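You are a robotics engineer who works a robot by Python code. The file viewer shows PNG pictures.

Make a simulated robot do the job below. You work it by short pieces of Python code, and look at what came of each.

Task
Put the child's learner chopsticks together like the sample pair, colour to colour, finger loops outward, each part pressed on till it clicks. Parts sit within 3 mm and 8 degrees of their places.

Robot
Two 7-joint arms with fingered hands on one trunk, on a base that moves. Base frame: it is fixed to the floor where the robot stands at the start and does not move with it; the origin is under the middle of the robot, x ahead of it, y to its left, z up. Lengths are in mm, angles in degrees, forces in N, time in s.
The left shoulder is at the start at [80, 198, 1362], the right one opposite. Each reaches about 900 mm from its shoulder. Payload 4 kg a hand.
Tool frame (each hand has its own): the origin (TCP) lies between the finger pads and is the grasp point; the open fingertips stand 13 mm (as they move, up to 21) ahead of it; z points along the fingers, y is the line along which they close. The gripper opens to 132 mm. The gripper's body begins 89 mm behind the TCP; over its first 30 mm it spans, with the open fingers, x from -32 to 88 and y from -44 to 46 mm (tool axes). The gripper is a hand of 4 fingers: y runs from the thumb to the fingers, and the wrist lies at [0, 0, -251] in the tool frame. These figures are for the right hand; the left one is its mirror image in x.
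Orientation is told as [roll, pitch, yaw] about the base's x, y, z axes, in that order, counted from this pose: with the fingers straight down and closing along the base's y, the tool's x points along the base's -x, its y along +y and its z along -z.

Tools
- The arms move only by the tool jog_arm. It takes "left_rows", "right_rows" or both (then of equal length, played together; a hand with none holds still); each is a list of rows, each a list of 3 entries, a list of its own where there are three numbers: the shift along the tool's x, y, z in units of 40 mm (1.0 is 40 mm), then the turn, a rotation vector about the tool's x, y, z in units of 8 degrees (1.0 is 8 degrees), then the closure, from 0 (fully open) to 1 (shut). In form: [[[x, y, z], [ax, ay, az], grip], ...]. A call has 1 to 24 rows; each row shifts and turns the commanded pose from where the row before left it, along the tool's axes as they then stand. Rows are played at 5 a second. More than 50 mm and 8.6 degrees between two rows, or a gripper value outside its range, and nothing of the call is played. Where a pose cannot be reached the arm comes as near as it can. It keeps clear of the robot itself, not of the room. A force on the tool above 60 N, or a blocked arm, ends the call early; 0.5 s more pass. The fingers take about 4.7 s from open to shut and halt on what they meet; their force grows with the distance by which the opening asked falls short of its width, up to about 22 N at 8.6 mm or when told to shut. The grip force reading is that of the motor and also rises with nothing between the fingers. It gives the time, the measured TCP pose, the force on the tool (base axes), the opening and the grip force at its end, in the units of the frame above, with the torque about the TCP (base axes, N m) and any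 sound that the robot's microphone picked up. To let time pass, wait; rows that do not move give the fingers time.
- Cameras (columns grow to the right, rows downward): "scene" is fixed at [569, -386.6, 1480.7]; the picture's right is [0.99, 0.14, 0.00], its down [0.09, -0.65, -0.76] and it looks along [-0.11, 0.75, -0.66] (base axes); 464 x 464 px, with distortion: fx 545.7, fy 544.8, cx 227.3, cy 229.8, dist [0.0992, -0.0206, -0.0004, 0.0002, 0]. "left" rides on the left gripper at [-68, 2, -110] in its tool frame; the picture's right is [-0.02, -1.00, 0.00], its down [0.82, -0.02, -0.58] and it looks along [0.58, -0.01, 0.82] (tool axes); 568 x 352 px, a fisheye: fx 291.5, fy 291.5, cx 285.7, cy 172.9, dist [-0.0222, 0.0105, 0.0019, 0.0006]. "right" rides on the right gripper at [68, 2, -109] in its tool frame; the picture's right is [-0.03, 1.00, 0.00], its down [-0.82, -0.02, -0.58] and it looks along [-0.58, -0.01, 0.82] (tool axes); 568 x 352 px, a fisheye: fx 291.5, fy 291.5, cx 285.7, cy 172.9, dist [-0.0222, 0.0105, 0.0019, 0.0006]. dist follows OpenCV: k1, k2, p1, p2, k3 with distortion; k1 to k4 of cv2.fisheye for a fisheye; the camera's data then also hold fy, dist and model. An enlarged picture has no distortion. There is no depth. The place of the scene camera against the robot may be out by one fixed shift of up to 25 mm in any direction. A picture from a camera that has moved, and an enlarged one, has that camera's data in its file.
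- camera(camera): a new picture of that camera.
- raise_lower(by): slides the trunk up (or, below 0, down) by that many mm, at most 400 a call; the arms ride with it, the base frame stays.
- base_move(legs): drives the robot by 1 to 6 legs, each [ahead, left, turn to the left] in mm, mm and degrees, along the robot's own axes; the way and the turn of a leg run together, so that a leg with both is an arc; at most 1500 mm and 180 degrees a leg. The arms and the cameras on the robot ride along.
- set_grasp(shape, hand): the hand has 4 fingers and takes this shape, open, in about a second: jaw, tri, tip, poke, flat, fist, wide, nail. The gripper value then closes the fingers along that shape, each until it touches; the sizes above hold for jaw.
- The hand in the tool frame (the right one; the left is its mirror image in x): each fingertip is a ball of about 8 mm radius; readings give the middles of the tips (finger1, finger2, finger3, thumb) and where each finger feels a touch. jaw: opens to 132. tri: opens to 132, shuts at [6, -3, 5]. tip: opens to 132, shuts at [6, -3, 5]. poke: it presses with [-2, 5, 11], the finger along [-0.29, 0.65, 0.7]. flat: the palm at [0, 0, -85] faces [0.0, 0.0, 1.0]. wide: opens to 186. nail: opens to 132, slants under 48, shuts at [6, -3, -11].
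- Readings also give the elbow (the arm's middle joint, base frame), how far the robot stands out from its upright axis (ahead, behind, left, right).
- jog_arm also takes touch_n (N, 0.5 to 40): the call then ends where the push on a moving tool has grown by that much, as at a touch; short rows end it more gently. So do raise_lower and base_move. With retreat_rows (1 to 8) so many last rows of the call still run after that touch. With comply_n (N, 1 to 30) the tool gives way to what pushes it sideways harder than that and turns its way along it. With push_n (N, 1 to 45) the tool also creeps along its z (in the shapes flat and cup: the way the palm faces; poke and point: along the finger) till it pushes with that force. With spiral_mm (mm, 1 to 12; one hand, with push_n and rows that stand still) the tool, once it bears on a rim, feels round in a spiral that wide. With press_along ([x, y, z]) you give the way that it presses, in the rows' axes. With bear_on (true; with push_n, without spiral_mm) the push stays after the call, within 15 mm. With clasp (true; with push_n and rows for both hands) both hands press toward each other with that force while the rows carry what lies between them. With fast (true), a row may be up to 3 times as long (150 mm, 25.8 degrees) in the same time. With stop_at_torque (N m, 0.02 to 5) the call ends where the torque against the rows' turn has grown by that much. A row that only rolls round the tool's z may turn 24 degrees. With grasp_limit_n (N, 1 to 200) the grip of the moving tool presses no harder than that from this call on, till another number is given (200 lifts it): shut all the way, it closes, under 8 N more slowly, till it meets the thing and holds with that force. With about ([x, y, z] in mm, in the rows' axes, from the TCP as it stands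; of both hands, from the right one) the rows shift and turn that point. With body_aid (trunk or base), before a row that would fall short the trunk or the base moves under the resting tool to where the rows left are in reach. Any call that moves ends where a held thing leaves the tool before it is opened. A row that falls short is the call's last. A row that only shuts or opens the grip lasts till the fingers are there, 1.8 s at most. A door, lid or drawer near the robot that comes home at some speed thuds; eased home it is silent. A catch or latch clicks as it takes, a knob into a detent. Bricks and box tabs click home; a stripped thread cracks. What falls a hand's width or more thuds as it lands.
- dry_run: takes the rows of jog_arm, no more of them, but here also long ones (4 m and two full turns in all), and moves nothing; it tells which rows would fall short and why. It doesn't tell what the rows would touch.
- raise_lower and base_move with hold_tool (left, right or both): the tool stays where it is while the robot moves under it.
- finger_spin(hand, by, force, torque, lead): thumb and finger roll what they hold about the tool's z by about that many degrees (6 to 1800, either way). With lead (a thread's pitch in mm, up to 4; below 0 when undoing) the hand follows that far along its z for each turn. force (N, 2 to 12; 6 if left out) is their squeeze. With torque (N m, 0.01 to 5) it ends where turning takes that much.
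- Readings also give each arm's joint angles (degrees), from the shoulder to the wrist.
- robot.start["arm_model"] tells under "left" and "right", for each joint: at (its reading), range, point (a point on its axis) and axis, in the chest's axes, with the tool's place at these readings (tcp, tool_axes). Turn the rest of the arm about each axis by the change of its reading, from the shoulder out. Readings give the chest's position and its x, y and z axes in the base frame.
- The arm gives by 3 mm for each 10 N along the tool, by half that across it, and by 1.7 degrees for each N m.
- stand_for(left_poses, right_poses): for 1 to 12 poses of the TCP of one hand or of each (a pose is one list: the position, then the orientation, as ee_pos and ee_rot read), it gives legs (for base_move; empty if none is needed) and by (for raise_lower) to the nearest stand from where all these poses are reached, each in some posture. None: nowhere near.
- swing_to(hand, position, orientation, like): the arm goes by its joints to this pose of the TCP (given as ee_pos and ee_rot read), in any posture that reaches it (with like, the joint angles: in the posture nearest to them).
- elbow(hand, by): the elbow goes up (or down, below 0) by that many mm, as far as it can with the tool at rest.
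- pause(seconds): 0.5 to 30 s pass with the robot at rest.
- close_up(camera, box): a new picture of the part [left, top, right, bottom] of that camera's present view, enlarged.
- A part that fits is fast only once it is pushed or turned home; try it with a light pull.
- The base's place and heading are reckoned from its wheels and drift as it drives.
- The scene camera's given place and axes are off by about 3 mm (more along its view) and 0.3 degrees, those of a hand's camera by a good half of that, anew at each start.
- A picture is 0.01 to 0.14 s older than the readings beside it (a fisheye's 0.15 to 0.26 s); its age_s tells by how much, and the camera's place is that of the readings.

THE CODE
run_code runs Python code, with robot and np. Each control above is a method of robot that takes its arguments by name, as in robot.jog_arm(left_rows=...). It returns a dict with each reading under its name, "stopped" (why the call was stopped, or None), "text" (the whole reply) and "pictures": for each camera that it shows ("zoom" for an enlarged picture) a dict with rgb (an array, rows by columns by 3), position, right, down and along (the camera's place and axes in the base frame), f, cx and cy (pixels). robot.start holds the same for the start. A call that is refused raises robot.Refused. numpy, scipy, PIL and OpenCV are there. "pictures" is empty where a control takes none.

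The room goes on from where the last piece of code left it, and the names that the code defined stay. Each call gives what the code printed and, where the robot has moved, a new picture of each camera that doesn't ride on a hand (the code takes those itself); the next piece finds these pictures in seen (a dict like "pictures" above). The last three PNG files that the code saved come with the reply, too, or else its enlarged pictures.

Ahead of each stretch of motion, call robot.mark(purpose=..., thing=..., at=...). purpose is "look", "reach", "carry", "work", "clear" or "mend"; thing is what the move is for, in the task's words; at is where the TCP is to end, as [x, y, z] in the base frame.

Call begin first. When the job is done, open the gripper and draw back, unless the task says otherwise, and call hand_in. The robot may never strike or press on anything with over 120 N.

Request:
begin()

```text
The code runs in /workdir/runs/start0.
t: 0.0
left_ee_pos: [402.8, 343.1, 1020.0]
left_ee_rot: [0.1, 0.1, 0.0]
left_ft_force: [0.1, 0.1, 0.9]
left_torque: [0.02, 0.02, -0.02]
left_opening: 131.8
left_finger_force: 0.1
left_shape: jaw
left_fingertips: [[-17.3, 73.5, 5.0], [18.1, 73.7, 4.4], [18.2, -73.3, 4.8], [-18.0, -73.8, 5.1]]
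left_joint angles: [24.2, -36.1, 95.1, 57.1, 67.4, -156.6, 133.3]
left_elbow: [140.5, 222.7, 1171.8]
right_ee_pos: [316.9, -34.7, 1021.7]
right_ee_rot: [0.0, 0.0, 0.0]
right_ft_force: [-0.9, 0.0, -0.3]
right_torque: [-0.01, 0.03, -0.04]
right_opening: 131.8
right_finger_force: 0.0
right_shape: jaw
right_fingertips: [[18.1, 73.5, 5.3], [-18.6, 73.6, 4.9], [-17.7, -73.1, 5.2], [17.8, -74.4, 5.7]]
right_joint angles: [-34.6, -54.6, 95.1, 77.6, 105.8, 163.9, 50.4]
right_elbow: [78.9, -196.8, 1159.5]
trunk travel left (down, up): [-771.0, 69.0]
robot x, y, heading: [3.1, -2.1, -0.1]
stands out: [499.0, 275.0, 427.0, 356.0]
chest position: [0.1, 0.2, 1362.4]
chest axes: [[1.0, 0.0, -0.001], [0.0, 1.0, -0.0005], [0.001, 0.0005, 1.0]]
at 0 s; pictures: scene
```

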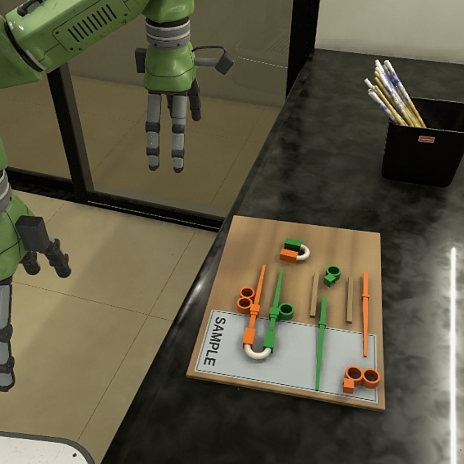

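```python
from PIL import Image
import json
print({k:v for k,v in robot.start.items() if k not in('pictures','text')})
def save(p,name,scale=1):
    im=Image.fromarray(np.asarray(p['rgb']).astype('uint8'))
    if scale!=1: im=im.resize((int(im.width*scale),int(im.height*scale)),Image.LANCZOS)
    im.save(name)
r=robot.close_up(camera='scene',box=[180,205,400,425]); z0=r['pictures']['zoom']; save(z0,'a.png',2)
print({k:v for k,v in z0.items() if k!='rgb'}, z0['rgb'].shape)
r=robot.close_up(camera='scene',box=[215,255,325,365]); z1=r['pictures']['zoom']; save(z1,'b.png',2)
r=robot.close_up(camera='scene',box=[270,225,350,305]); z2=r['pictures']['zoom']; save(z2,'c.png',2)
```

```text
{'stopped': None, 't': 0.0, 'left_ee_pos': [402.8, 343.1, 1020.0], 'left_ee_rot': [0.1, 0.1, 0.0], 'left_ft_force': [0.1, 0.1, 0.9], 'left_torque': [0.02, 0.02, -0.02], 'left_opening': 131.8, 'left_finger_force': 0.1, 'left_shape': 'jaw', 'left_fingertips': [[-17.3, 73.5, 5.0], [18.1, 73.7, 4.4], [18.2, -73.3, 4.8], [-18.0, -73.8, 5.1]], 'left_joint angles': [24.2, -36.1, 95.1, 57.1, 67.4, -156.6, 133.3], 'left_elbow': [140.5, 222.7, 1171.8], 'right_ee_pos': [316.9, -34.7, 1021.7], 'right_ee_rot': [0.0, 0.0, 0.0], 'right_ft_force': [-0.9, 0.0, -0.3], 'right_torque': [-0.01, 0.03, -0.04], 'right_opening': 131.8, 'right_finger_force': 0.0, 'right_shape': 'jaw', 'right_fingertips': [[18.1, 73.5, 5.3], [-18.6, 73.6, 4.9], [-17.7, -73.1, 5.2], [17.8, -74.4, 5.7]], 'right_joint angles': [-34.6, -54.6, 95.1, 77.6, 105.8, 163.9, 50.4], 'right_elbow': [78.9, -196.8, 1159.5], 'trunk travel left (down, up)': [-771.0, 69.0], 'robot x, y, heading': [3.1, -2.1, -0.1], 'stands out': [499.0, 275.0, 427.0, 356.0], 'chest position': [0.1, 0.2, 1362.4], 'chest axes': [[1.0, 0.0, -0.001], [0.0, 1.0, -0.0005], [0.001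, 0.0005, 1.0]], 'arm_model': {'left': {'at': [24.16, -36.08, 95.11, 57.06, 67.43, -156.6, 133.27], 'range': [[-107.0, 107.0], [-66.0, 124.0], [-26.0, 95.0], [2.0, 147.0], [-164.0, 164.0], [-164.0, 164.0], [-172.0, 172.0]], 'point': [[78.5, 196.8, 100.4], [78.6, 196.9, 0.3], [-11.5, 156.5, -135.5], [136.9, 223.0, -190.9], [231.3, 265.4, -180.1], [401.2, 341.6, -88.6], [401.4, 341.8, -158.6]], 'axis': [[-0.001, -0.0005, 1.0], [0.4093, -0.9124, 0.0], [0.4093, -0.9124, 0.0], [0.4093, -0.9124, 0.0], [-0.8189, -0.3673, -0.441], [-0.5953, -0.6313, 0.4971], [-0.0026, -0.0025, 1.0]], 'slides': [False, False, False, False, False, False, False], 'tcp': [401.9, 342.2, -340.0], 'tool_axes': [[-1.0, 0.0007, -0.0026], [0.0007, 1.0, 0.0025], [0.0026, 0.0025, -1.0]]}, 'right': {'at': [-34.61, -54.65, 95.11, 77.64, 105.83, 163.87, 50.45], 'range': [[-107.0, 107.0], [-66.0, 124.0], [-26.0, 95.0], [2.0, 147.0], [-164.0, 164.0], [-164.0, 164.0], [-172.0, 172.0]], 'point': [[78.5, -198.2, 100.2], [78.6, -198.2, 0.1], [-34.0, -276.0, -97.2], [78.3, -198.4, -201.4], [163.2, -139.9, -187.1], [313.7, -35.9, -89.1], [313.8, -35.9, -159.1]], 'axis': [[0.001, 0.0005, -1.0], [0.5681, -0.823, 0.0002], [0.5681, -0.823, 0.0002], [0.5681, -0.823, 0.0002], [0.7254, 0.5008, 0.4722], [0.5524, 0.6683, -0.4982], [0.0019, 0.0013, -1.0]], 'slides': [False, False, False, False, False, False, False], 'tcp': [314.2, -35.6, -340.5], 'tool_axes': [[-1.0, 0.0001, -0.0019], [0.0001, 1.0, 0.0013], [0.0019, 0.0013, -1.0]]}}}
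{'position': array([ 569. , -386.6, 1480.7]), 'right': array([0.9902, 0.1395, 0.    ]), 'down': array([ 0.0915, -0.6492, -0.7551]), 'along': array([-0.1054,  0.7477, -0.6556]), 'f': 1159.9, 'cx': 100.4, 'cy': 53.1, 'age_s': 0.056} (464, 464, 3)
at 0 s; pictures: a.png, b.png, c.png
```

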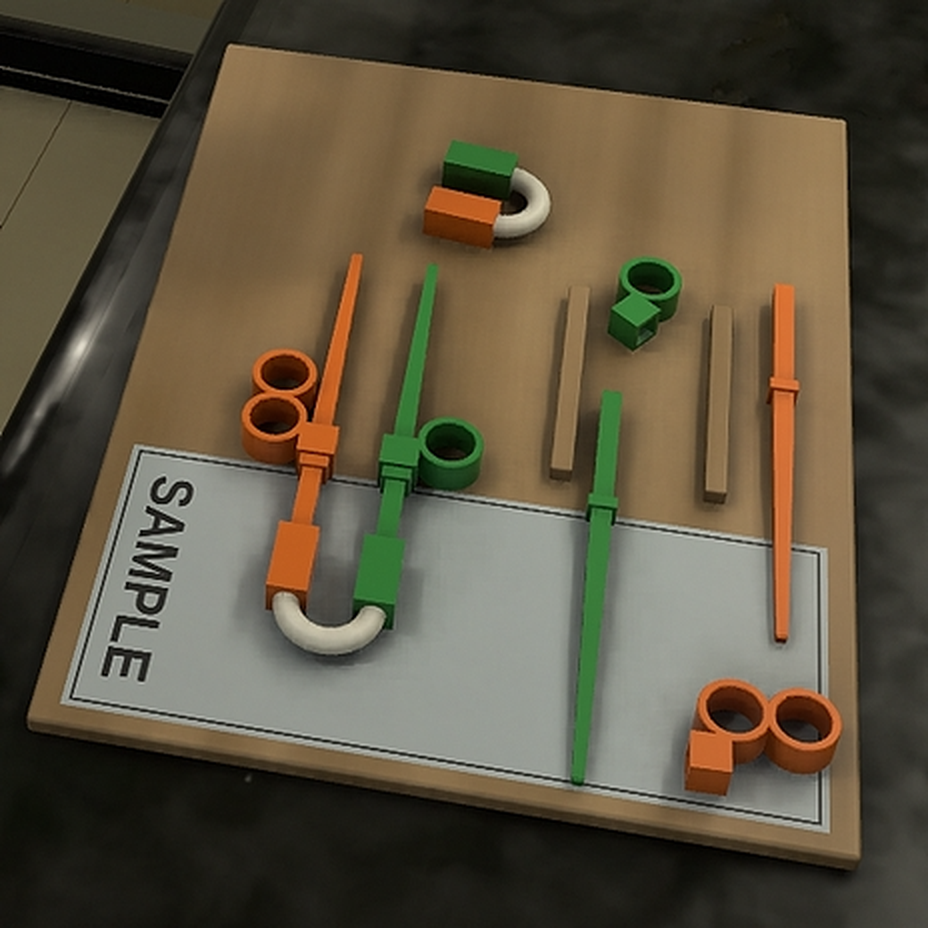

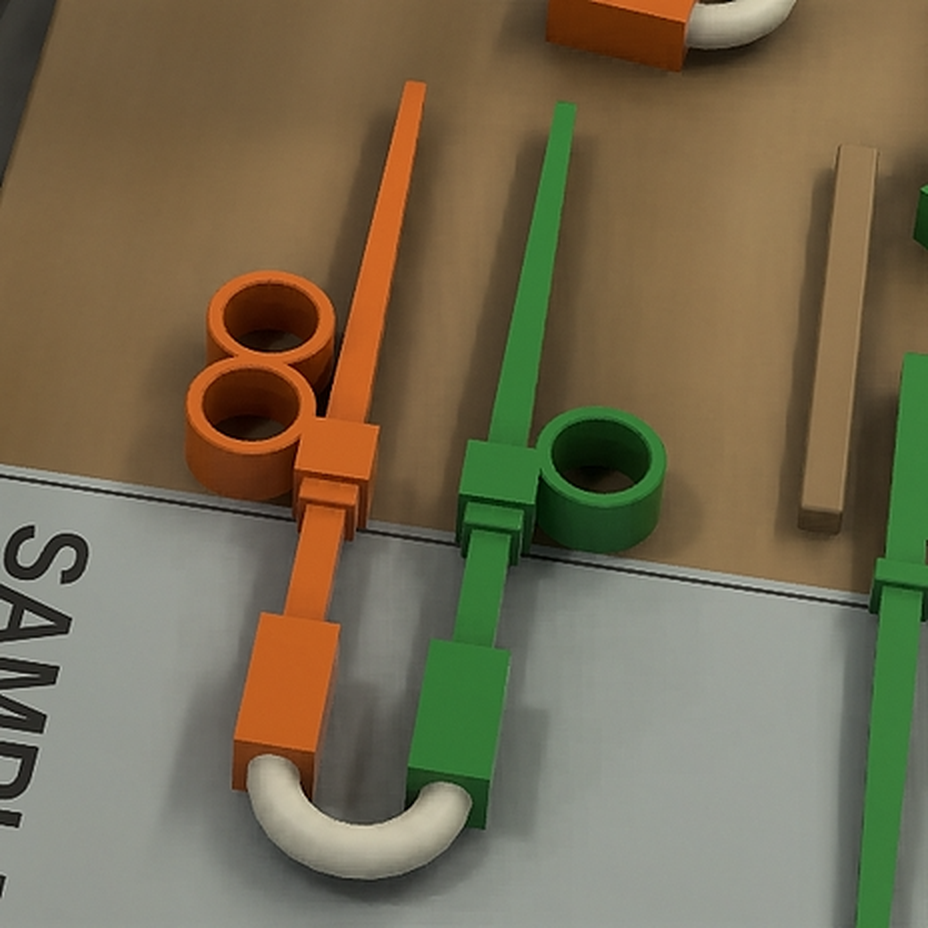

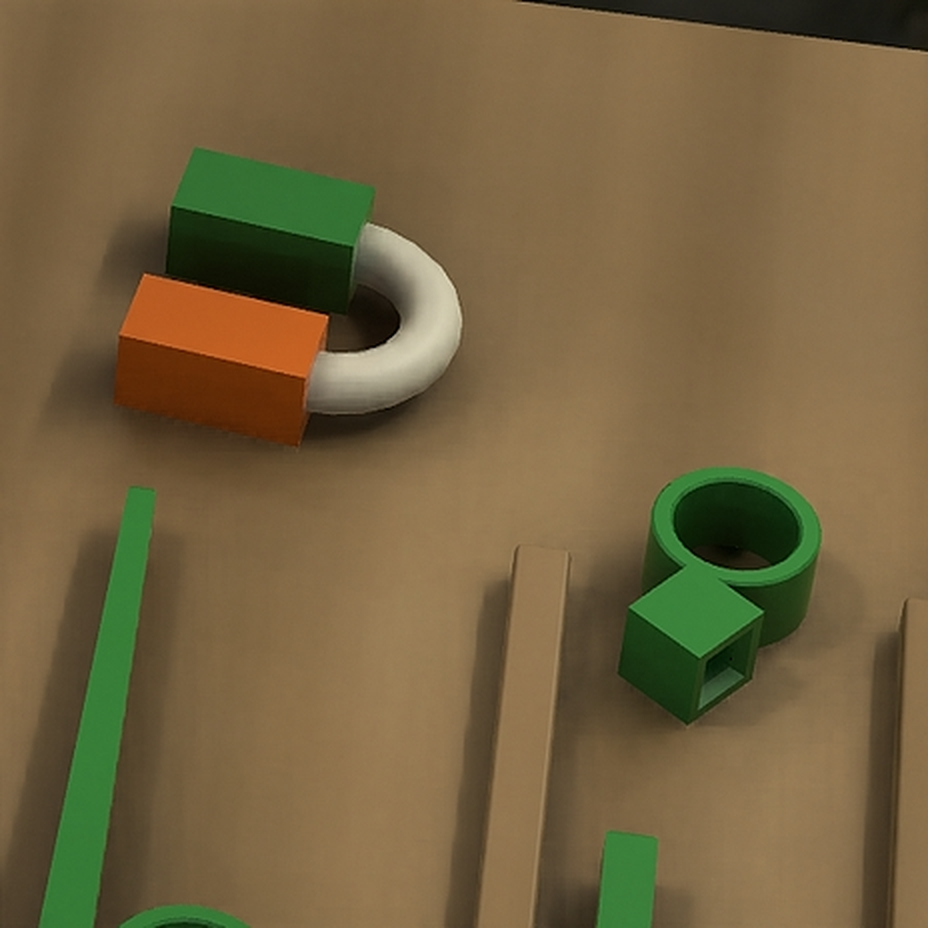

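```python
r=robot.close_up(camera='scene',box=[300,260,380,340]); z3=r['pictures']['zoom']; save(z3,'a.png',2)
r=robot.close_up(camera='scene',box=[305,325,390,410]); z4=r['pictures']['zoom']; save(z4,'b.png',2)
L=robot.camera(camera='left')['pictures']['left']; R=robot.camera(camera='right')['pictures']['right']
Image.fromarray(np.vstack([L['rgb'],R['rgb']]).astype('uint8')).resize((1136,1408),Image.LANCZOS).save('c.png')
for p in (L,R): print({k:v for k,v in p.items() if k!='rgb'})
```

```text
{'position': array([ 471.4,  344.6, 1128.8]), 'right': array([ 0.0251, -0.9997, -0.0019]), 'down': array([-0.8162, -0.0217,  0.5775]), 'along': array([-0.5773, -0.013 , -0.8164]), 'f': 291.5, 'cx': 285.7, 'cy': 172.9, 'fy': 291.5, 'dist': array([-0.0222,  0.0105,  0.0019,  0.0006]), 'model': 'fisheye', 'age_s': 0.174}
{'position': array([ 247.4,  -31.8, 1129.6]), 'right': array([2.480e-02, 9.997e-01, 5.000e-04]), 'down': array([ 0.816 , -0.0205,  0.5779]), 'along': array([ 0.5777, -0.0139, -0.8162]), 'f': 291.5, 'cx': 285.7, 'cy': 172.9, 'fy': 291.5, 'dist': array([-0.0222,  0.0105,  0.0019,  0.0006]), 'model': 'fisheye', 'age_s': 0.23}
at 0 s; pictures: a.png, b.png, c.png
```

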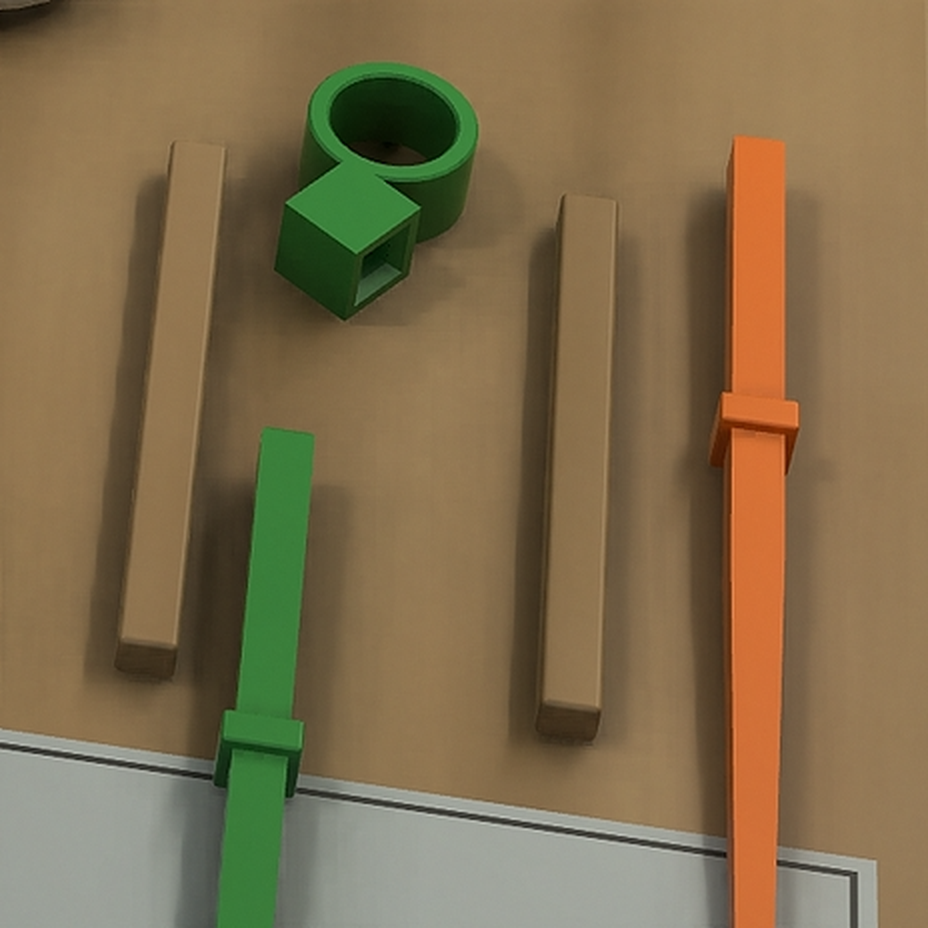

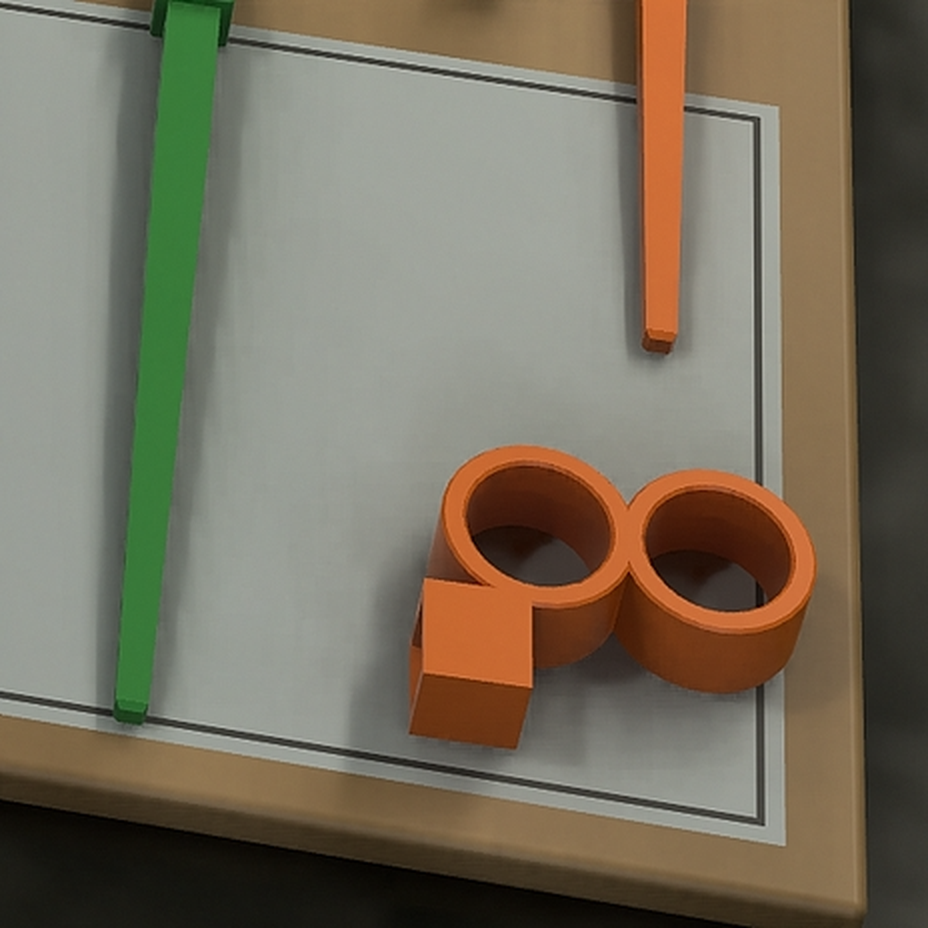

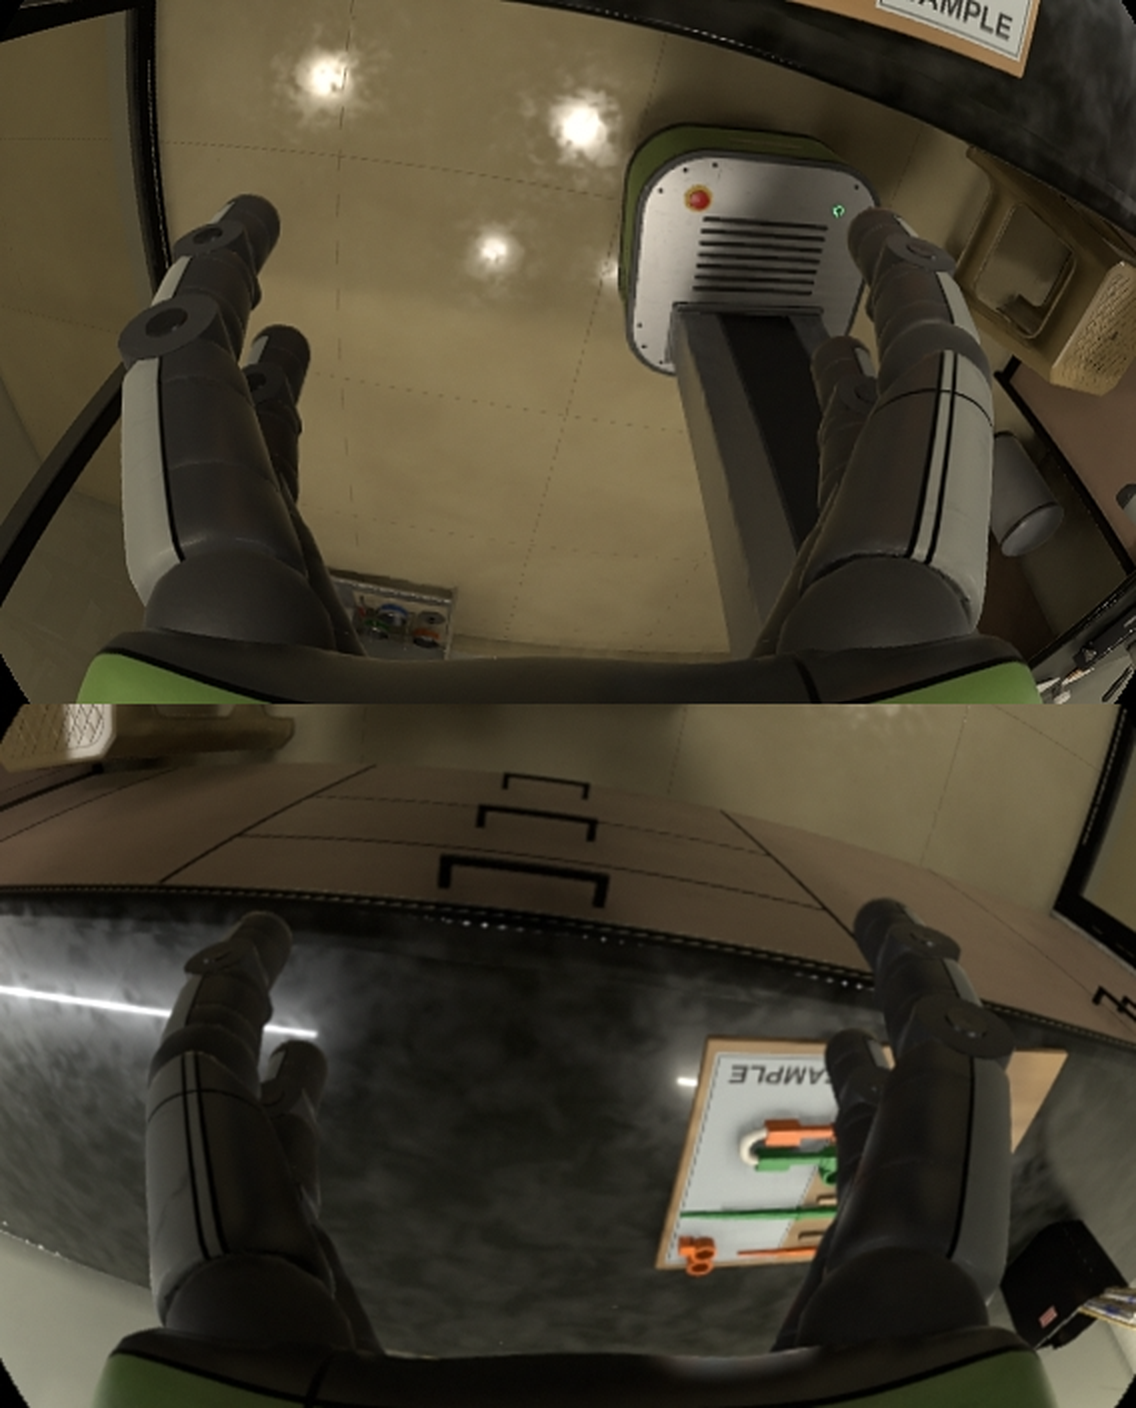

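```python
r=robot.close_up(camera='right',box=[315,155,445,295]); zr=r['pictures']['zoom']; save(zr,'a.png',2)
print({k:v for k,v in zr.items() if k!='rgb'}, zr['rgb'].shape)
r=robot.close_up(camera='left',box=[420,0,540,70]); zl=r['pictures']['zoom']; save(zl,'b.png',2)
print({k:v for k,v in zl.items() if k!='rgb'}, zl['rgb'].shape)
r=robot.close_up(camera='scene',box=[115,70,235,190]); zs=r['pictures']['zoom']; save(zs,'c.png',2)
print({k:v for k,v in zs.items() if k!='rgb'}, zs['rgb'].shape)
```

```text
{'position': array([ 247.4,  -31.8, 1129.6]), 'right': array([2.480e-02, 9.997e-01, 5.000e-04]), 'down': array([ 0.816 , -0.0205,  0.5779]), 'along': array([ 0.5777, -0.0139, -0.8162]), 'f': 987.3, 'cx': -92.0, 'cy': 67.9, 'age_s': 0.23} (568, 568, 3)
{'position': array([ 471.4,  344.6, 1128.8]), 'right': array([ 0.0251, -0.9997, -0.0019]), 'down': array([-0.8162, -0.0217,  0.5775]), 'along': array([-0.5773, -0.013 , -0.8164]), 'f': 590.0, 'cx': -309.9, 'cy': 700.7, 'age_s': 0.174} (568, 568, 3)
{'position': array([ 569. , -386.6, 1480.7]), 'right': array([0.9902, 0.1395, 0.    ]), 'down': array([ 0.0915, -0.6492, -0.7551]), 'along': array([-0.1054,  0.7477, -0.6556]), 'f': 2119.7, 'cx': 434.2, 'cy': 617.3, 'age_s': 0.056} (464, 464, 3)
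at 0 s; pictures: a.png, b.png, c.png
```

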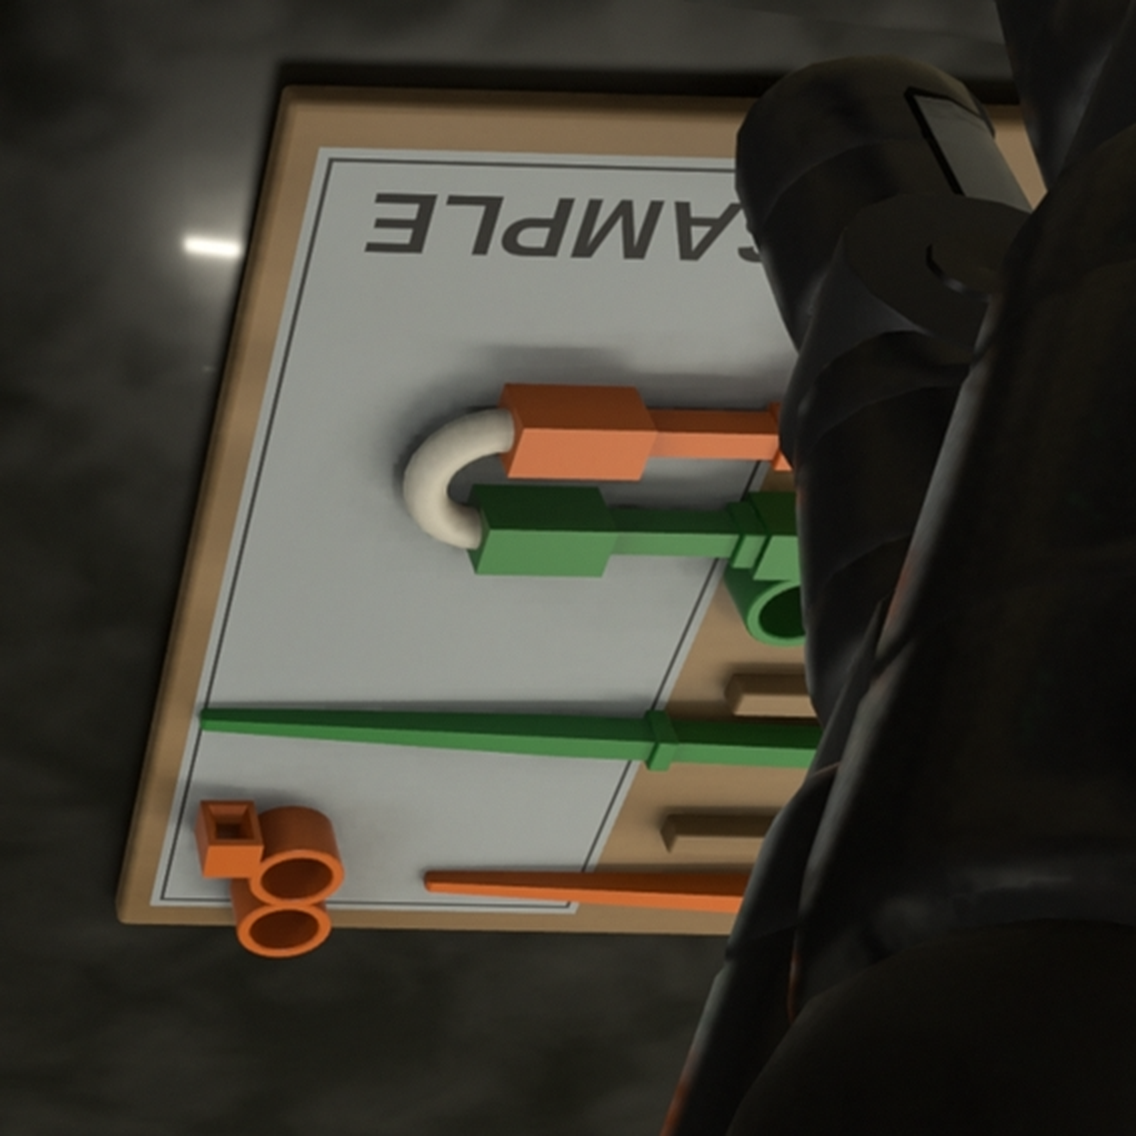

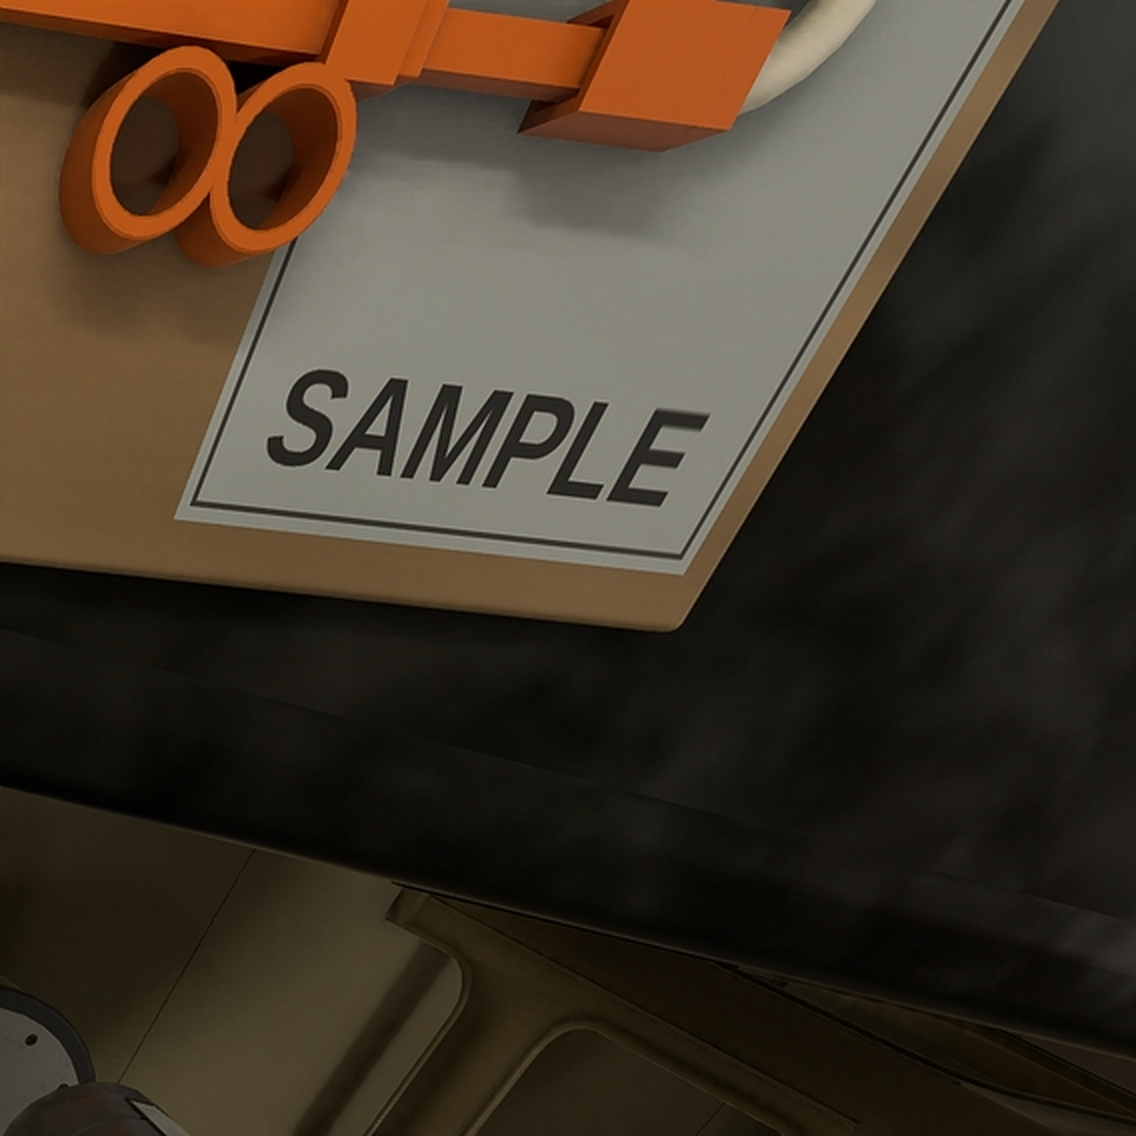

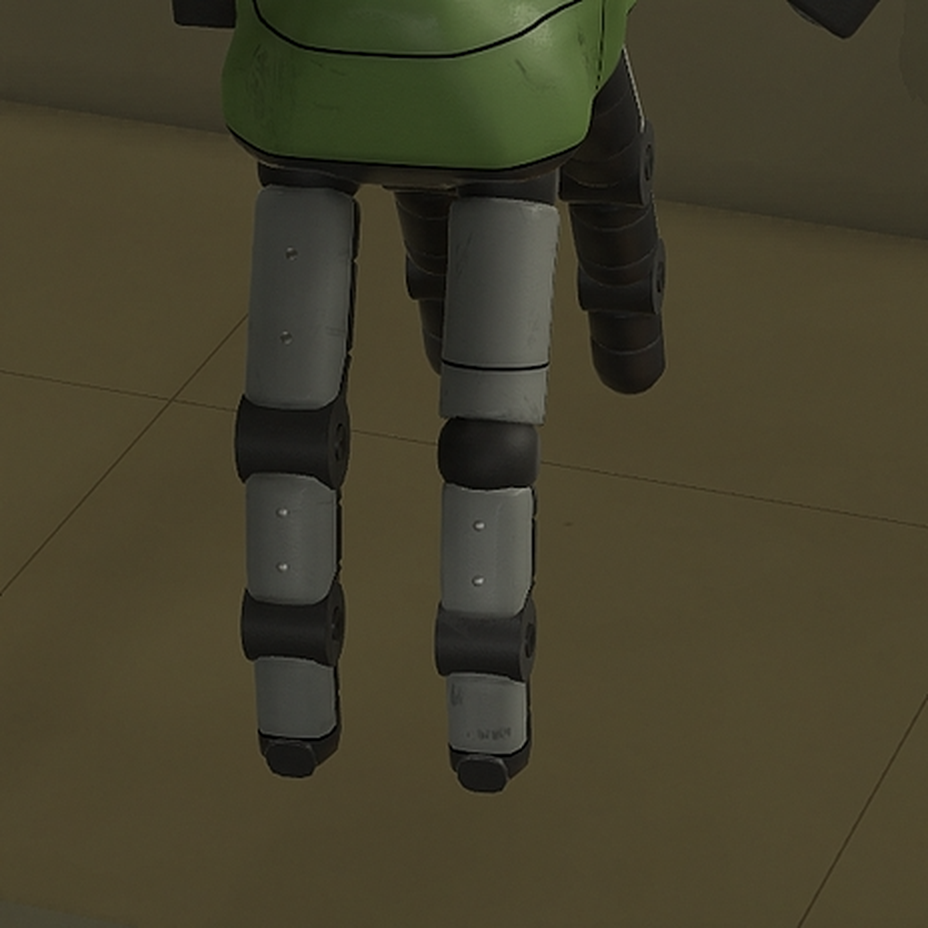

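```python
import cv2
from scipy.optimize import least_squares
from scipy.spatial.transform import Rotation as Rot
np.set_printoptions(precision=2,suppress=True,linewidth=160)
def ray(p,u,v,s=2):
    u=(u+0.5)/s-0.5; v=(v+0.5)/s-0.5
    d=np.array(p['right'])*(u-p['cx'])/p['f']+np.array(p['down'])*(v-p['cy'])/p['f']+np.array(p['along'])
    return np.array(p['position'],float), d/np.linalg.norm(d)
def tri(rs):
    A=np.zeros((3,3));b=np.zeros(3)
    for o,d in rs:
        M=np.eye(3)-np.outer(d,d);A+=M;b+=M@o
    X=np.linalg.solve(A,b)
    return X,[round(float(np.linalg.norm(np.cross(X-o,d))),2) for o,d in rs]
def proj(p,X,s=2):
    d=np.asarray(X,float)-np.array(p['position'])
    z=d@np.array(p['along'])
    u=p['cx']+p['f']*(d@np.array(p['right']))/z; v=p['cy']+p['f']*(d@np.array(p['down']))/z
    return np.stack([(u+0.5)*s-0.5,(v+0.5)*s-0.5],-1)
def onz(p,u,v,z,s=2):
    o,d=ray(p,u,v,s); return o+d*(z-o[2])/d[2]
print('P1 LR',tri([ray(zl,683,557),ray(zr,331,160)]))
print('P1 LS',tri([ray(zl,683,557),ray(z0,71,697)]))
print('P1 RS',tri([ray(zr,331,160),ray(z0,71,697)]))
print('P2 LS',tri([ray(zl,193,503),ray(z0,141,452)]))
print('P3 RS',tri([ray(zr,162,901),ray(z4,762,822)]))
print('P4 RS',tri([ray(zr,571,906),ray(z4,757,118)]))
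print('sock LR',tri([ray(zl,731,130),ray(zr,521,428)]),tri([ray(zl,578,110),ray(zr,655,431)]))
for X in ([402.8+18,343.1-73.8,1015],[402.8-18.2,343.1-73.3,1015],[402.8+17.3,343.1+73.5,1015]): print(proj(zs,X))
```

```text
P1 LR (array([479.74,  64.02, 814.12]), [0.69, 0.69])
P1 LS (array([470.75,  64.05, 816.85]), [9.59, 9.59])
P1 RS (array([464.23,  56.36, 831.7 ]), [2.65, 2.65])
P2 LS (array([477.13, 173.6 , 817.55]), [9.67, 9.67])
P3 RS (array([707.68,  45.69, 825.08]), [1.3, 1.3])
P4 RS (array([712.9 , 153.29, 825.74]), [0.12, 0.12])
sock LR (array([540.07, 108.38, 827.9 ]), [0.57, 0.57]) (array([541.85, 136.72, 827.69]), [0.57, 0.57])
[580.21 776.75]
[395.73 760.2 ]
[706.08 391.36]
at 0 s; pictures: none, as the robot has not moved
```

```python
obs=[ [(zl,683,557),(zr,331,160),(z0,71,697)],
      [(zl,193,503),(z0,141,452)],
      [(zr,162,901),(z4,762,822)],
      [(zr,571,906),(z4,757,118)],
      [(zl,731,130),(zr,521,428),(z1,234,741)],
      [(zl,578,110),(zr,655,431),(z1,261,613)],
      [(zl,790,12),(zr,509,478),(z1,318,752)],
      [(zr,488,530),(z1,409,767)],
      [(zr,477,574),(z1,491,779)],
      [(zr,209,846),(z4,422,674)],
    ]
tips=[([402.8+18,343.1-73.8,1015],(489,760)),([402.8-18.2,343.1-73.3,1015],(297,745)),([402.8+17.3,343.1+73.5,1015],(628,358))]
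def isS(p): return abs(p['position'][2]-1480.7)<1
def res(x):
    sh=x[:3]; out=[]
    for i,o in enumerate(obs):
        X=x[3+3*i:6+3*i]
        for p,u,v in o:
            oo,d=ray(p,u,v)
            if isS(p): oo=oo+sh
            out+=list(np.cross(X-oo,d))
    zz=x[5:15:3][:4]; out+=list((zz-zz.mean())*2)
    for X,(u,v) in tips:
        oo,d=ray(zs,u,v); out+=list(0.3*np.cross(np.array(X)-oo-sh,d))
    return out
x0=np.r_[0,0,0,np.concatenate([tri([ray(*a) for a in o])[0] for o in obs])]
s=least_squares(res,x0); print(s.x[:3]); print(s.x[3:].reshape(-1,3)); print(np.abs(s.fun).max(), np.array(s.fun[-9:])/0.3)
SH=s.x[:3]
```

```text
[17.88  2.94 -6.42]
[[479.72  63.98 813.94]
 [486.35 173.1  813.91]
 [726.07  49.97 813.92]
 [731.78 160.72 813.84]
 [540.1  108.36 827.87]
 [541.7  136.74 827.82]
 [554.37 108.11 828.05]
 [570.47 107.23 827.38]
 [584.64 107.14 827.06]
 [682.95  56.51 827.14]]
0.629369665954448 [-1.73 -0.95 -0.72 -2.1  -0.34  0.45  1.78 -0.33 -1.23]
at 0 s; pictures: none, as the robot has not moved
```

```python
def fix(p):
    q=dict(p)
    if isS(p) and abs(p['position'][0]-569)<0.01: q['position']=np.array(p['position'])+SH
    return q
def zoom(cam,box):
    return fix(robot.close_up(camera=cam,box=[float(b) for b in box])['pictures']['zoom'])
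Z0,Z1,Z2,Z3,Z4=[fix(z) for z in (z0,z1,z2,z3,z4)]
def M(name,p,pts,z):
    P=np.array([onz(p,u,v,z) for u,v in pts]); print(name, np.round(P[:,:2],1).tolist(),'mean',P.mean(0)); return P
zt=827.7
M('sample O socket',Z1,[(234,741),(318,752),(340,624),(261,613)],zt)
M('sample G socket',Z1,[(409,767),(491,779),(510,650),(429,641)],zt)
M('sample O sleeve',Z1,[(294,473),(371,482),(380,426),(303,416)],zt)
M('sample G sleeve',Z1,[(459,495),(536,505),(544,448),(468,440)],zt)
M('sample tips',Z1,[(415,82),(566,102)],823)
M('sample rings',Z1,[(251,405),(271,318),(602,456)],zt)
M('cap G',Z2,[(195,148),(375,186),(355,246),(171,206)],zt)
M('cap O',Z2,[(144,274),(329,315),(306,376),(119,335)],zt)
M('cap O bottom',Z2,[(114,403),(299,446)],814)
M('G sleeve',Z3,[(286,203),(350,157),(420,208),(357,254)],zt)
M('G sleeve bottom',Z3,[(275,269),(345,320),(409,274)],814)
M('G ring',Z3,[(308,116),(479,130),(394,62),(394,183)],zt)
M('O sleeve',Z4,[(425,578),(532,588),(532,687),(422,674)],zt)
M('O sleeve bottom',Z4,[(409,734),(517,748)],814)
M('O ring1',Z4,[(442,520),(636,533),(540,445),(540,606)],zt)
M('O ring2',Z4,[(620,545),(816,560),(716,469),(716,634)],zt)
M('G stick butt',Z3,[(262,428),(314,433)],823)
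M('G collar',Z3,[(224,710),(304,719),(302,747),(221,738)],825)
M('G tip',Z4,[(116,700),(147,704)],818)
M('O stick butt',Z3,[(734,136),(785,140)],823)
M('O collar',Z3,[(721,393),(798,401),(798,426),(720,418)],825)
M('O tip',Z4,[(645,329),(677,332)],818)
M('rail1',Z3,[(173,142),(226,145),(177,646),(120,639)],820)
M('rail1b',Z3,[(114,672),(173,680)],814)
M('rail2',Z3,[(564,195),(617,199),(601,708),(541,701)],820)
M('rail2b',Z3,[(537,735),(597,742)],814)
M('board',Z0,[(229,45),(846,121),(859,858),(27,719)],814)
from PIL import ImageDraw
def ortho(p,x0,x1,y0,y1,z,sc,name=None,grid=10):
    xs=np.arange(x0,x1,1/sc); ys=np.arange(y1,y0,-1/sc)
    X,Y=np.meshgrid(xs,ys); P=np.stack([X,Y,np.full_like(X,z)],-1)
    uv=proj(p,P,1).astype('float32')
    im=cv2.remap(np.asarray(p['rgb']).astype('uint8'),uv[...,0],uv[...,1],cv2.INTER_CUBIC)
    im=Image.fromarray(im); d=ImageDraw.Draw(im,'RGBA')
    if grid:
        for x in np.arange(np.ceil(x0/grid)*grid,x1,grid):
            d.line([((x-x0)*sc,0),((x-x0)*sc,im.height)],fill=(255,255,255,50)); d.text(((x-x0)*sc+1,0),str(int(x)),fill=(255,255,0,255))
        for y in np.arange(np.ceil(y0/grid)*grid,y1,grid):
            d.line([(0,(y1-y)*sc),(im.width,(y1-y)*sc)],fill=(255,255,255,50)); d.text((0,(y1-y)*sc),str(int(y)),fill=(255,255,0,255))
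    if name: im.save(name)
    return im
ortho(Z0,450,780,20,370,824,3.2,'a.png',20)
```

```text
sample O socket [[540.1, 108.5], [554.7, 108.2], [555.6, 136.4], [541.5, 136.9]] mean [548.   122.47 827.7 ]
sample G socket [[570.5, 107.2], [584.6, 106.6], [585.8, 134.8], [571.5, 134.8]] mean [578.13 120.86 827.7 ]
sample O sleeve [[543.8, 169.8], [557.9, 169.7], [558.3, 183.3], [544.0, 183.7]] mean [550.99 176.61 827.7 ]
sample G sleeve [[574.0, 168.8], [588.0, 168.4], [588.6, 182.2], [574.6, 182.1]] mean [581.31 175.39 827.7 ]
sample tips [[556.4, 278.8], [586.7, 277.3]] mean [571.56 278.04 823.  ]
sample rings [[534.1, 185.0], [535.4, 207.1], [599.2, 181.7]] mean [556.23 191.28 827.7 ]
cap G [[590.0, 347.2], [617.6, 342.3], [615.1, 328.4], [587.2, 333.5]] mean [602.49 337.82 827.7 ]
cap O [[584.1, 317.8], [611.9, 312.6], [609.1, 299.0], [581.3, 304.0]] mean [596.61 308.35 827.7 ]
cap O bottom [[581.4, 303.7], [609.2, 298.3]] mean [595.34 301.   814.  ]
G sleeve [[656.6, 258.1], [665.5, 268.5], [675.3, 259.8], [666.5, 249.5]] mean [665.99 259.   827.7 ]
G sleeve bottom [[656.6, 258.4], [666.5, 249.8], [675.5, 260.0]] mean [666.22 256.05 814.  ]
G ring [[659.6, 276.0], [683.8, 276.6], [671.8, 288.8], [671.7, 264.2]] mean [671.73 276.39 827.7 ]
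O sleeve [[683.5, 70.2], [696.7, 70.6], [696.3, 56.3], [682.9, 56.2]] mean [689.85  63.34 827.7 ]
O sleeve bottom [[683.2, 56.6], [696.5, 56.5]] mean [689.82  56.55 814.  ]
O ring1 [[685.8, 79.2], [709.9, 80.6], [698.4, 92.3], [697.6, 68.1]] mean [697.94  80.06 827.7 ]
O ring2 [[707.9, 78.6], [732.1, 79.7], [720.4, 91.7], [719.1, 67.1]] mean [719.88  79.28 827.7 ]
G stick butt [[654.2, 219.2], [661.2, 219.3]] mean [657.7  219.25 823.  ]
G collar [[649.5, 167.0], [659.9, 166.9], [659.7, 162.2], [649.2, 162.2]] mean [654.58 164.57 825.  ]
G tip [[646.5, 53.7], [650.3, 53.7]] mean [648.41  53.72 818.  ]
O stick butt [[720.8, 285.2], [728.0, 285.4]] mean [724.36 285.34 823.  ]
O collar [[716.3, 232.6], [726.7, 232.6], [726.5, 227.9], [716.0, 227.9]] mean [721.37 230.29 825.  ]
O tip [[714.4, 119.8], [718.5, 119.9]] mean [716.44 119.83 818.  ]
rail1 [[641.2, 275.8], [648.8, 276.3], [643.7, 181.3], [636.1, 181.5]] mean [642.45 228.71 820.  ]
rail1b [[635.9, 180.8], [643.8, 180.5]] mean [639.86 180.66 814.  ]
rail2 [[696.8, 272.9], [704.2, 273.2], [699.2, 178.5], [691.4, 178.6]] mean [697.91 225.78 820.  ]
rail2b [[691.7, 177.8], [699.5, 177.7]] mean [695.63 177.77 814.  ]
board [[487.1, 412.9], [757.2, 398.8], [737.2, 39.6], [466.7, 53.4]] mean [612.07 226.17 814.  ]
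at 0 s; pictures: a.png
```

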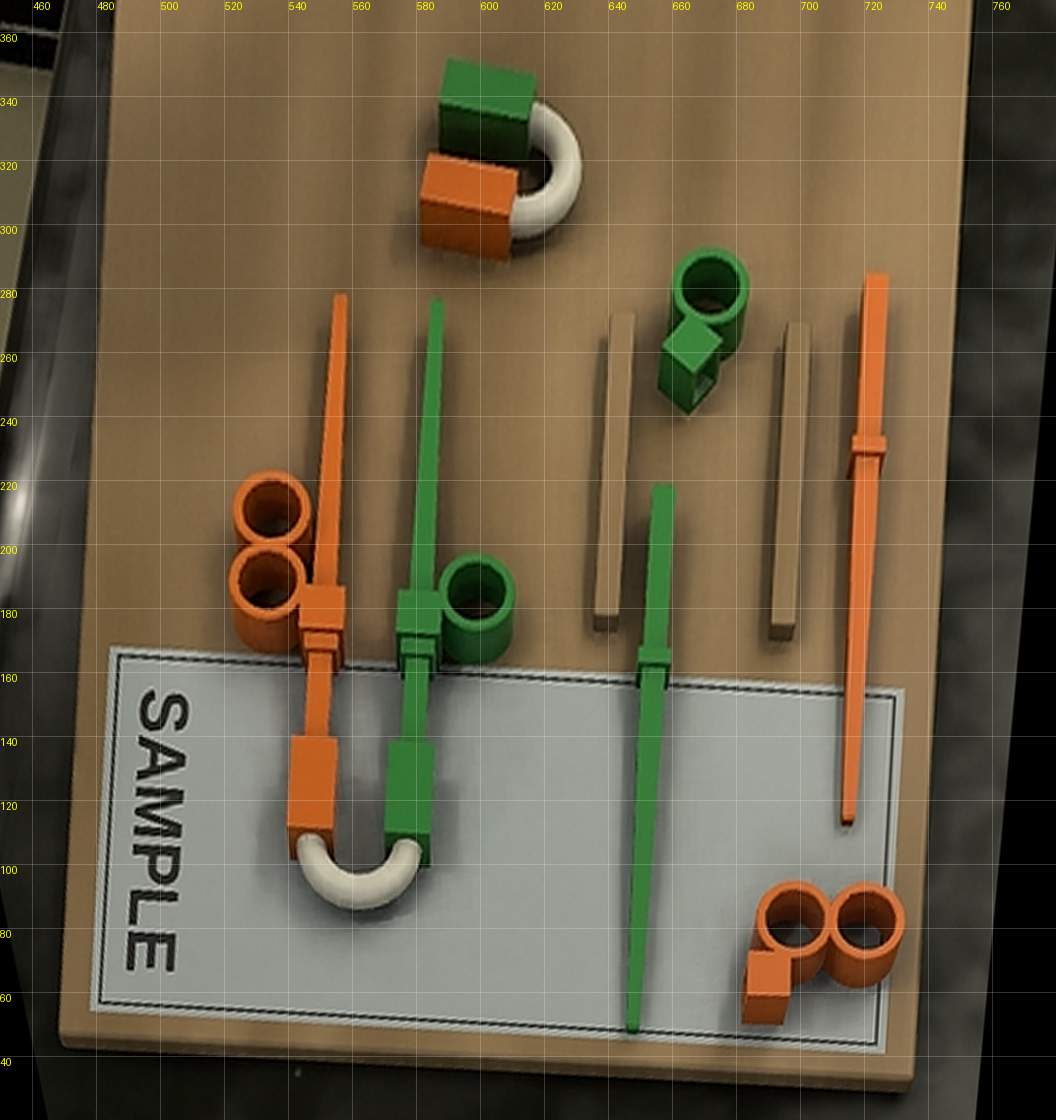

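```python
AM=robot.start['arm_model']
R0=np.diag([-1.,1,-1])
def rpy2R(rpy): return Rot.from_euler('xyz',rpy,degrees=True).as_matrix()@R0
def R2rpy(R): return Rot.from_matrix(R@R0).as_euler('xyz',degrees=True)
def fk(h,q,pts=False):
    m=AM[h]; R=np.eye(3); t=np.zeros(3); P=[]
    for i in range(7):
        a=np.array(m['axis'][i]);a=a/np.linalg.norm(a); p=np.array(m['point'][i])
        P.append(R@p+t)
        Ri=Rot.from_rotvec(a*np.radians(q[i]-m['at'][i])).as_matrix()
        t=t+R@(p-Ri@p); R=R@Ri
    out=(R@np.array(m['tcp'])+t, R@np.array(m['tool_axes']).T)
    return out+(np.array(P),) if pts else out
def ik(h,pos,R,chest,q0,w=0.02):
    rg=np.array(AM[h]['range']); q0=np.clip(q0,rg[:,0]+.01,rg[:,1]-.01)
    def f(q):
        p,Rq=fk(h,q); return np.r_[p+chest-pos, np.degrees(Rot.from_matrix(Rq@R.T).as_rotvec())*3, w*(q-q0)]
    s=least_squares(f,q0,bounds=(rg[:,0],rg[:,1]),max_nfev=60); return s.x,np.linalg.norm(s.fun[:6])
def follow(h,q,poses,chest,n=6):
    p0,Ra=fk(h,q); p0=p0+chest
    for pos,rpy in poses:
        Rb=rpy2R(rpy); rv=Rot.from_matrix(Rb@Ra.T).as_rotvec(); em=0
        for k in range(1,n+1):
            q,e=ik(h,p0+(np.array(pos)-p0)*k/n,Rot.from_rotvec(rv*k/n).as_matrix()@Ra,chest,q); em=max(e,em)
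        print(h,pos,rpy,np.round(q),round(em,1)); p0=np.array(pos,float);Ra=Rb
    return q
ql=np.array(robot.start['left_joint angles']); qr=np.array(robot.start['right_joint angles'])
for ch in ([0,0,1362],[60,180,1362]):
    ch=np.array(ch,float); print(ch)
    follow('left',ql,[([605,322,828],[0,0,-10]),([660,300,880],[0,0,20]),([660,300,880],[0,0,50]),([660,300,880],[0,0,87])],ch)
    follow('right',qr,[([653,138,828],[0,0,87]),([720,204,828],[0,0,87]),([668,270,828],[0,-25,-40]),([660,240,880],[0,-25,70]),([695,75,828],[0,-25,178])],ch)
print(rpy2R([0,-25,87]))
print(robot.stand_for(left_poses=[[605,322,828,0,0,-10],[660,300,880,0,0,87]],right_poses=[[653,138,828,0,0,87],[720,204,828,0,0,87],[668,270,828,0,-25,-40],[695,75,828,0,-25,178]])['text'])
```

```text
[   0.    0. 1362.]
left [605, 322, 828] [0, 0, -10] [  13.   30.   23.   30.   31. -101.   98.] 0.0
left [660, 300, 880] [0, 0, 20] [ 10.  49.  15.  18.  30. -98. 130.] 0.0
left [660, 300, 880] [0, 0, 50] [ 10.  49.  17.  14.  29. -96. 159.] 0.0
left [660, 300, 880] [0, 0, 87] [ 14.  86. -26.   2.  28. -71. 172.] 31.8
right [653, 138, 828] [0, 0, 87] [-30.  65. -12.  19. 161.  70.  14.] 47.3
right [720, 204, 828] [0, 0, 87] [-32.  65. -12.  19. 164.  56.  21.] 104.1
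right [668, 270, 828] [0, -25, -40] [-44.  64. -12.  19. 141.  55. 168.] 99.1
right [660, 240, 880] [0, -25, 70] [-37.  62. -12.  31. 164.  65.  41.] 77.5
right [695, 75, 828] [0, -25, 178] [-21.  66. -12.  20. 164.  82. -91.] 106.1
[  60.  180. 1362.]
left [605, 322, 828] [0, 0, -10] [  -7.    5.   44.   42.   36. -110.  123.] 0.0
left [660, 300, 880] [0, 0, 20] [  -8.   19.   43.   29.   37. -112.  155.] 0.0
left [660, 300, 880] [0, 0, 50] [ -7.  18.  62.   2.  31. -96. 172.] 14.4
left [660, 300, 880] [0, 0, 87] [  2.  -2.  79.   2.  40. -77. 172.] 91.4
right [653, 138, 828] [0, 0, 87] [-17.  28.  30.  25. 149. 100. -11.] 0.0
right [720, 204, 828] [0, 0, 87] [-21.  64. -12.  19. 158.  77.   2.] 22.5
right [668, 270, 828] [0, -25, -40] [-38.  62. -12.  19. 131.  77. 157.] 8.4
right [660, 240, 880] [0, -25, 70] [-19.  37. -12.  76. 164. 104.   8.] 61.0
right [695, 75, 828] [0, -25, 178] [  -8.   65.  -12.   19.  154.   99. -111.] 50.3
[[-0.05 -1.    0.02]
 [-0.91  0.05  0.42]
 [-0.42  0.   -0.91]]
legs: [[150.0, 225.0, 0.0], [0.0, 0.0, 15.0]]
by: -100.0
at 0 s; pictures: scene
```

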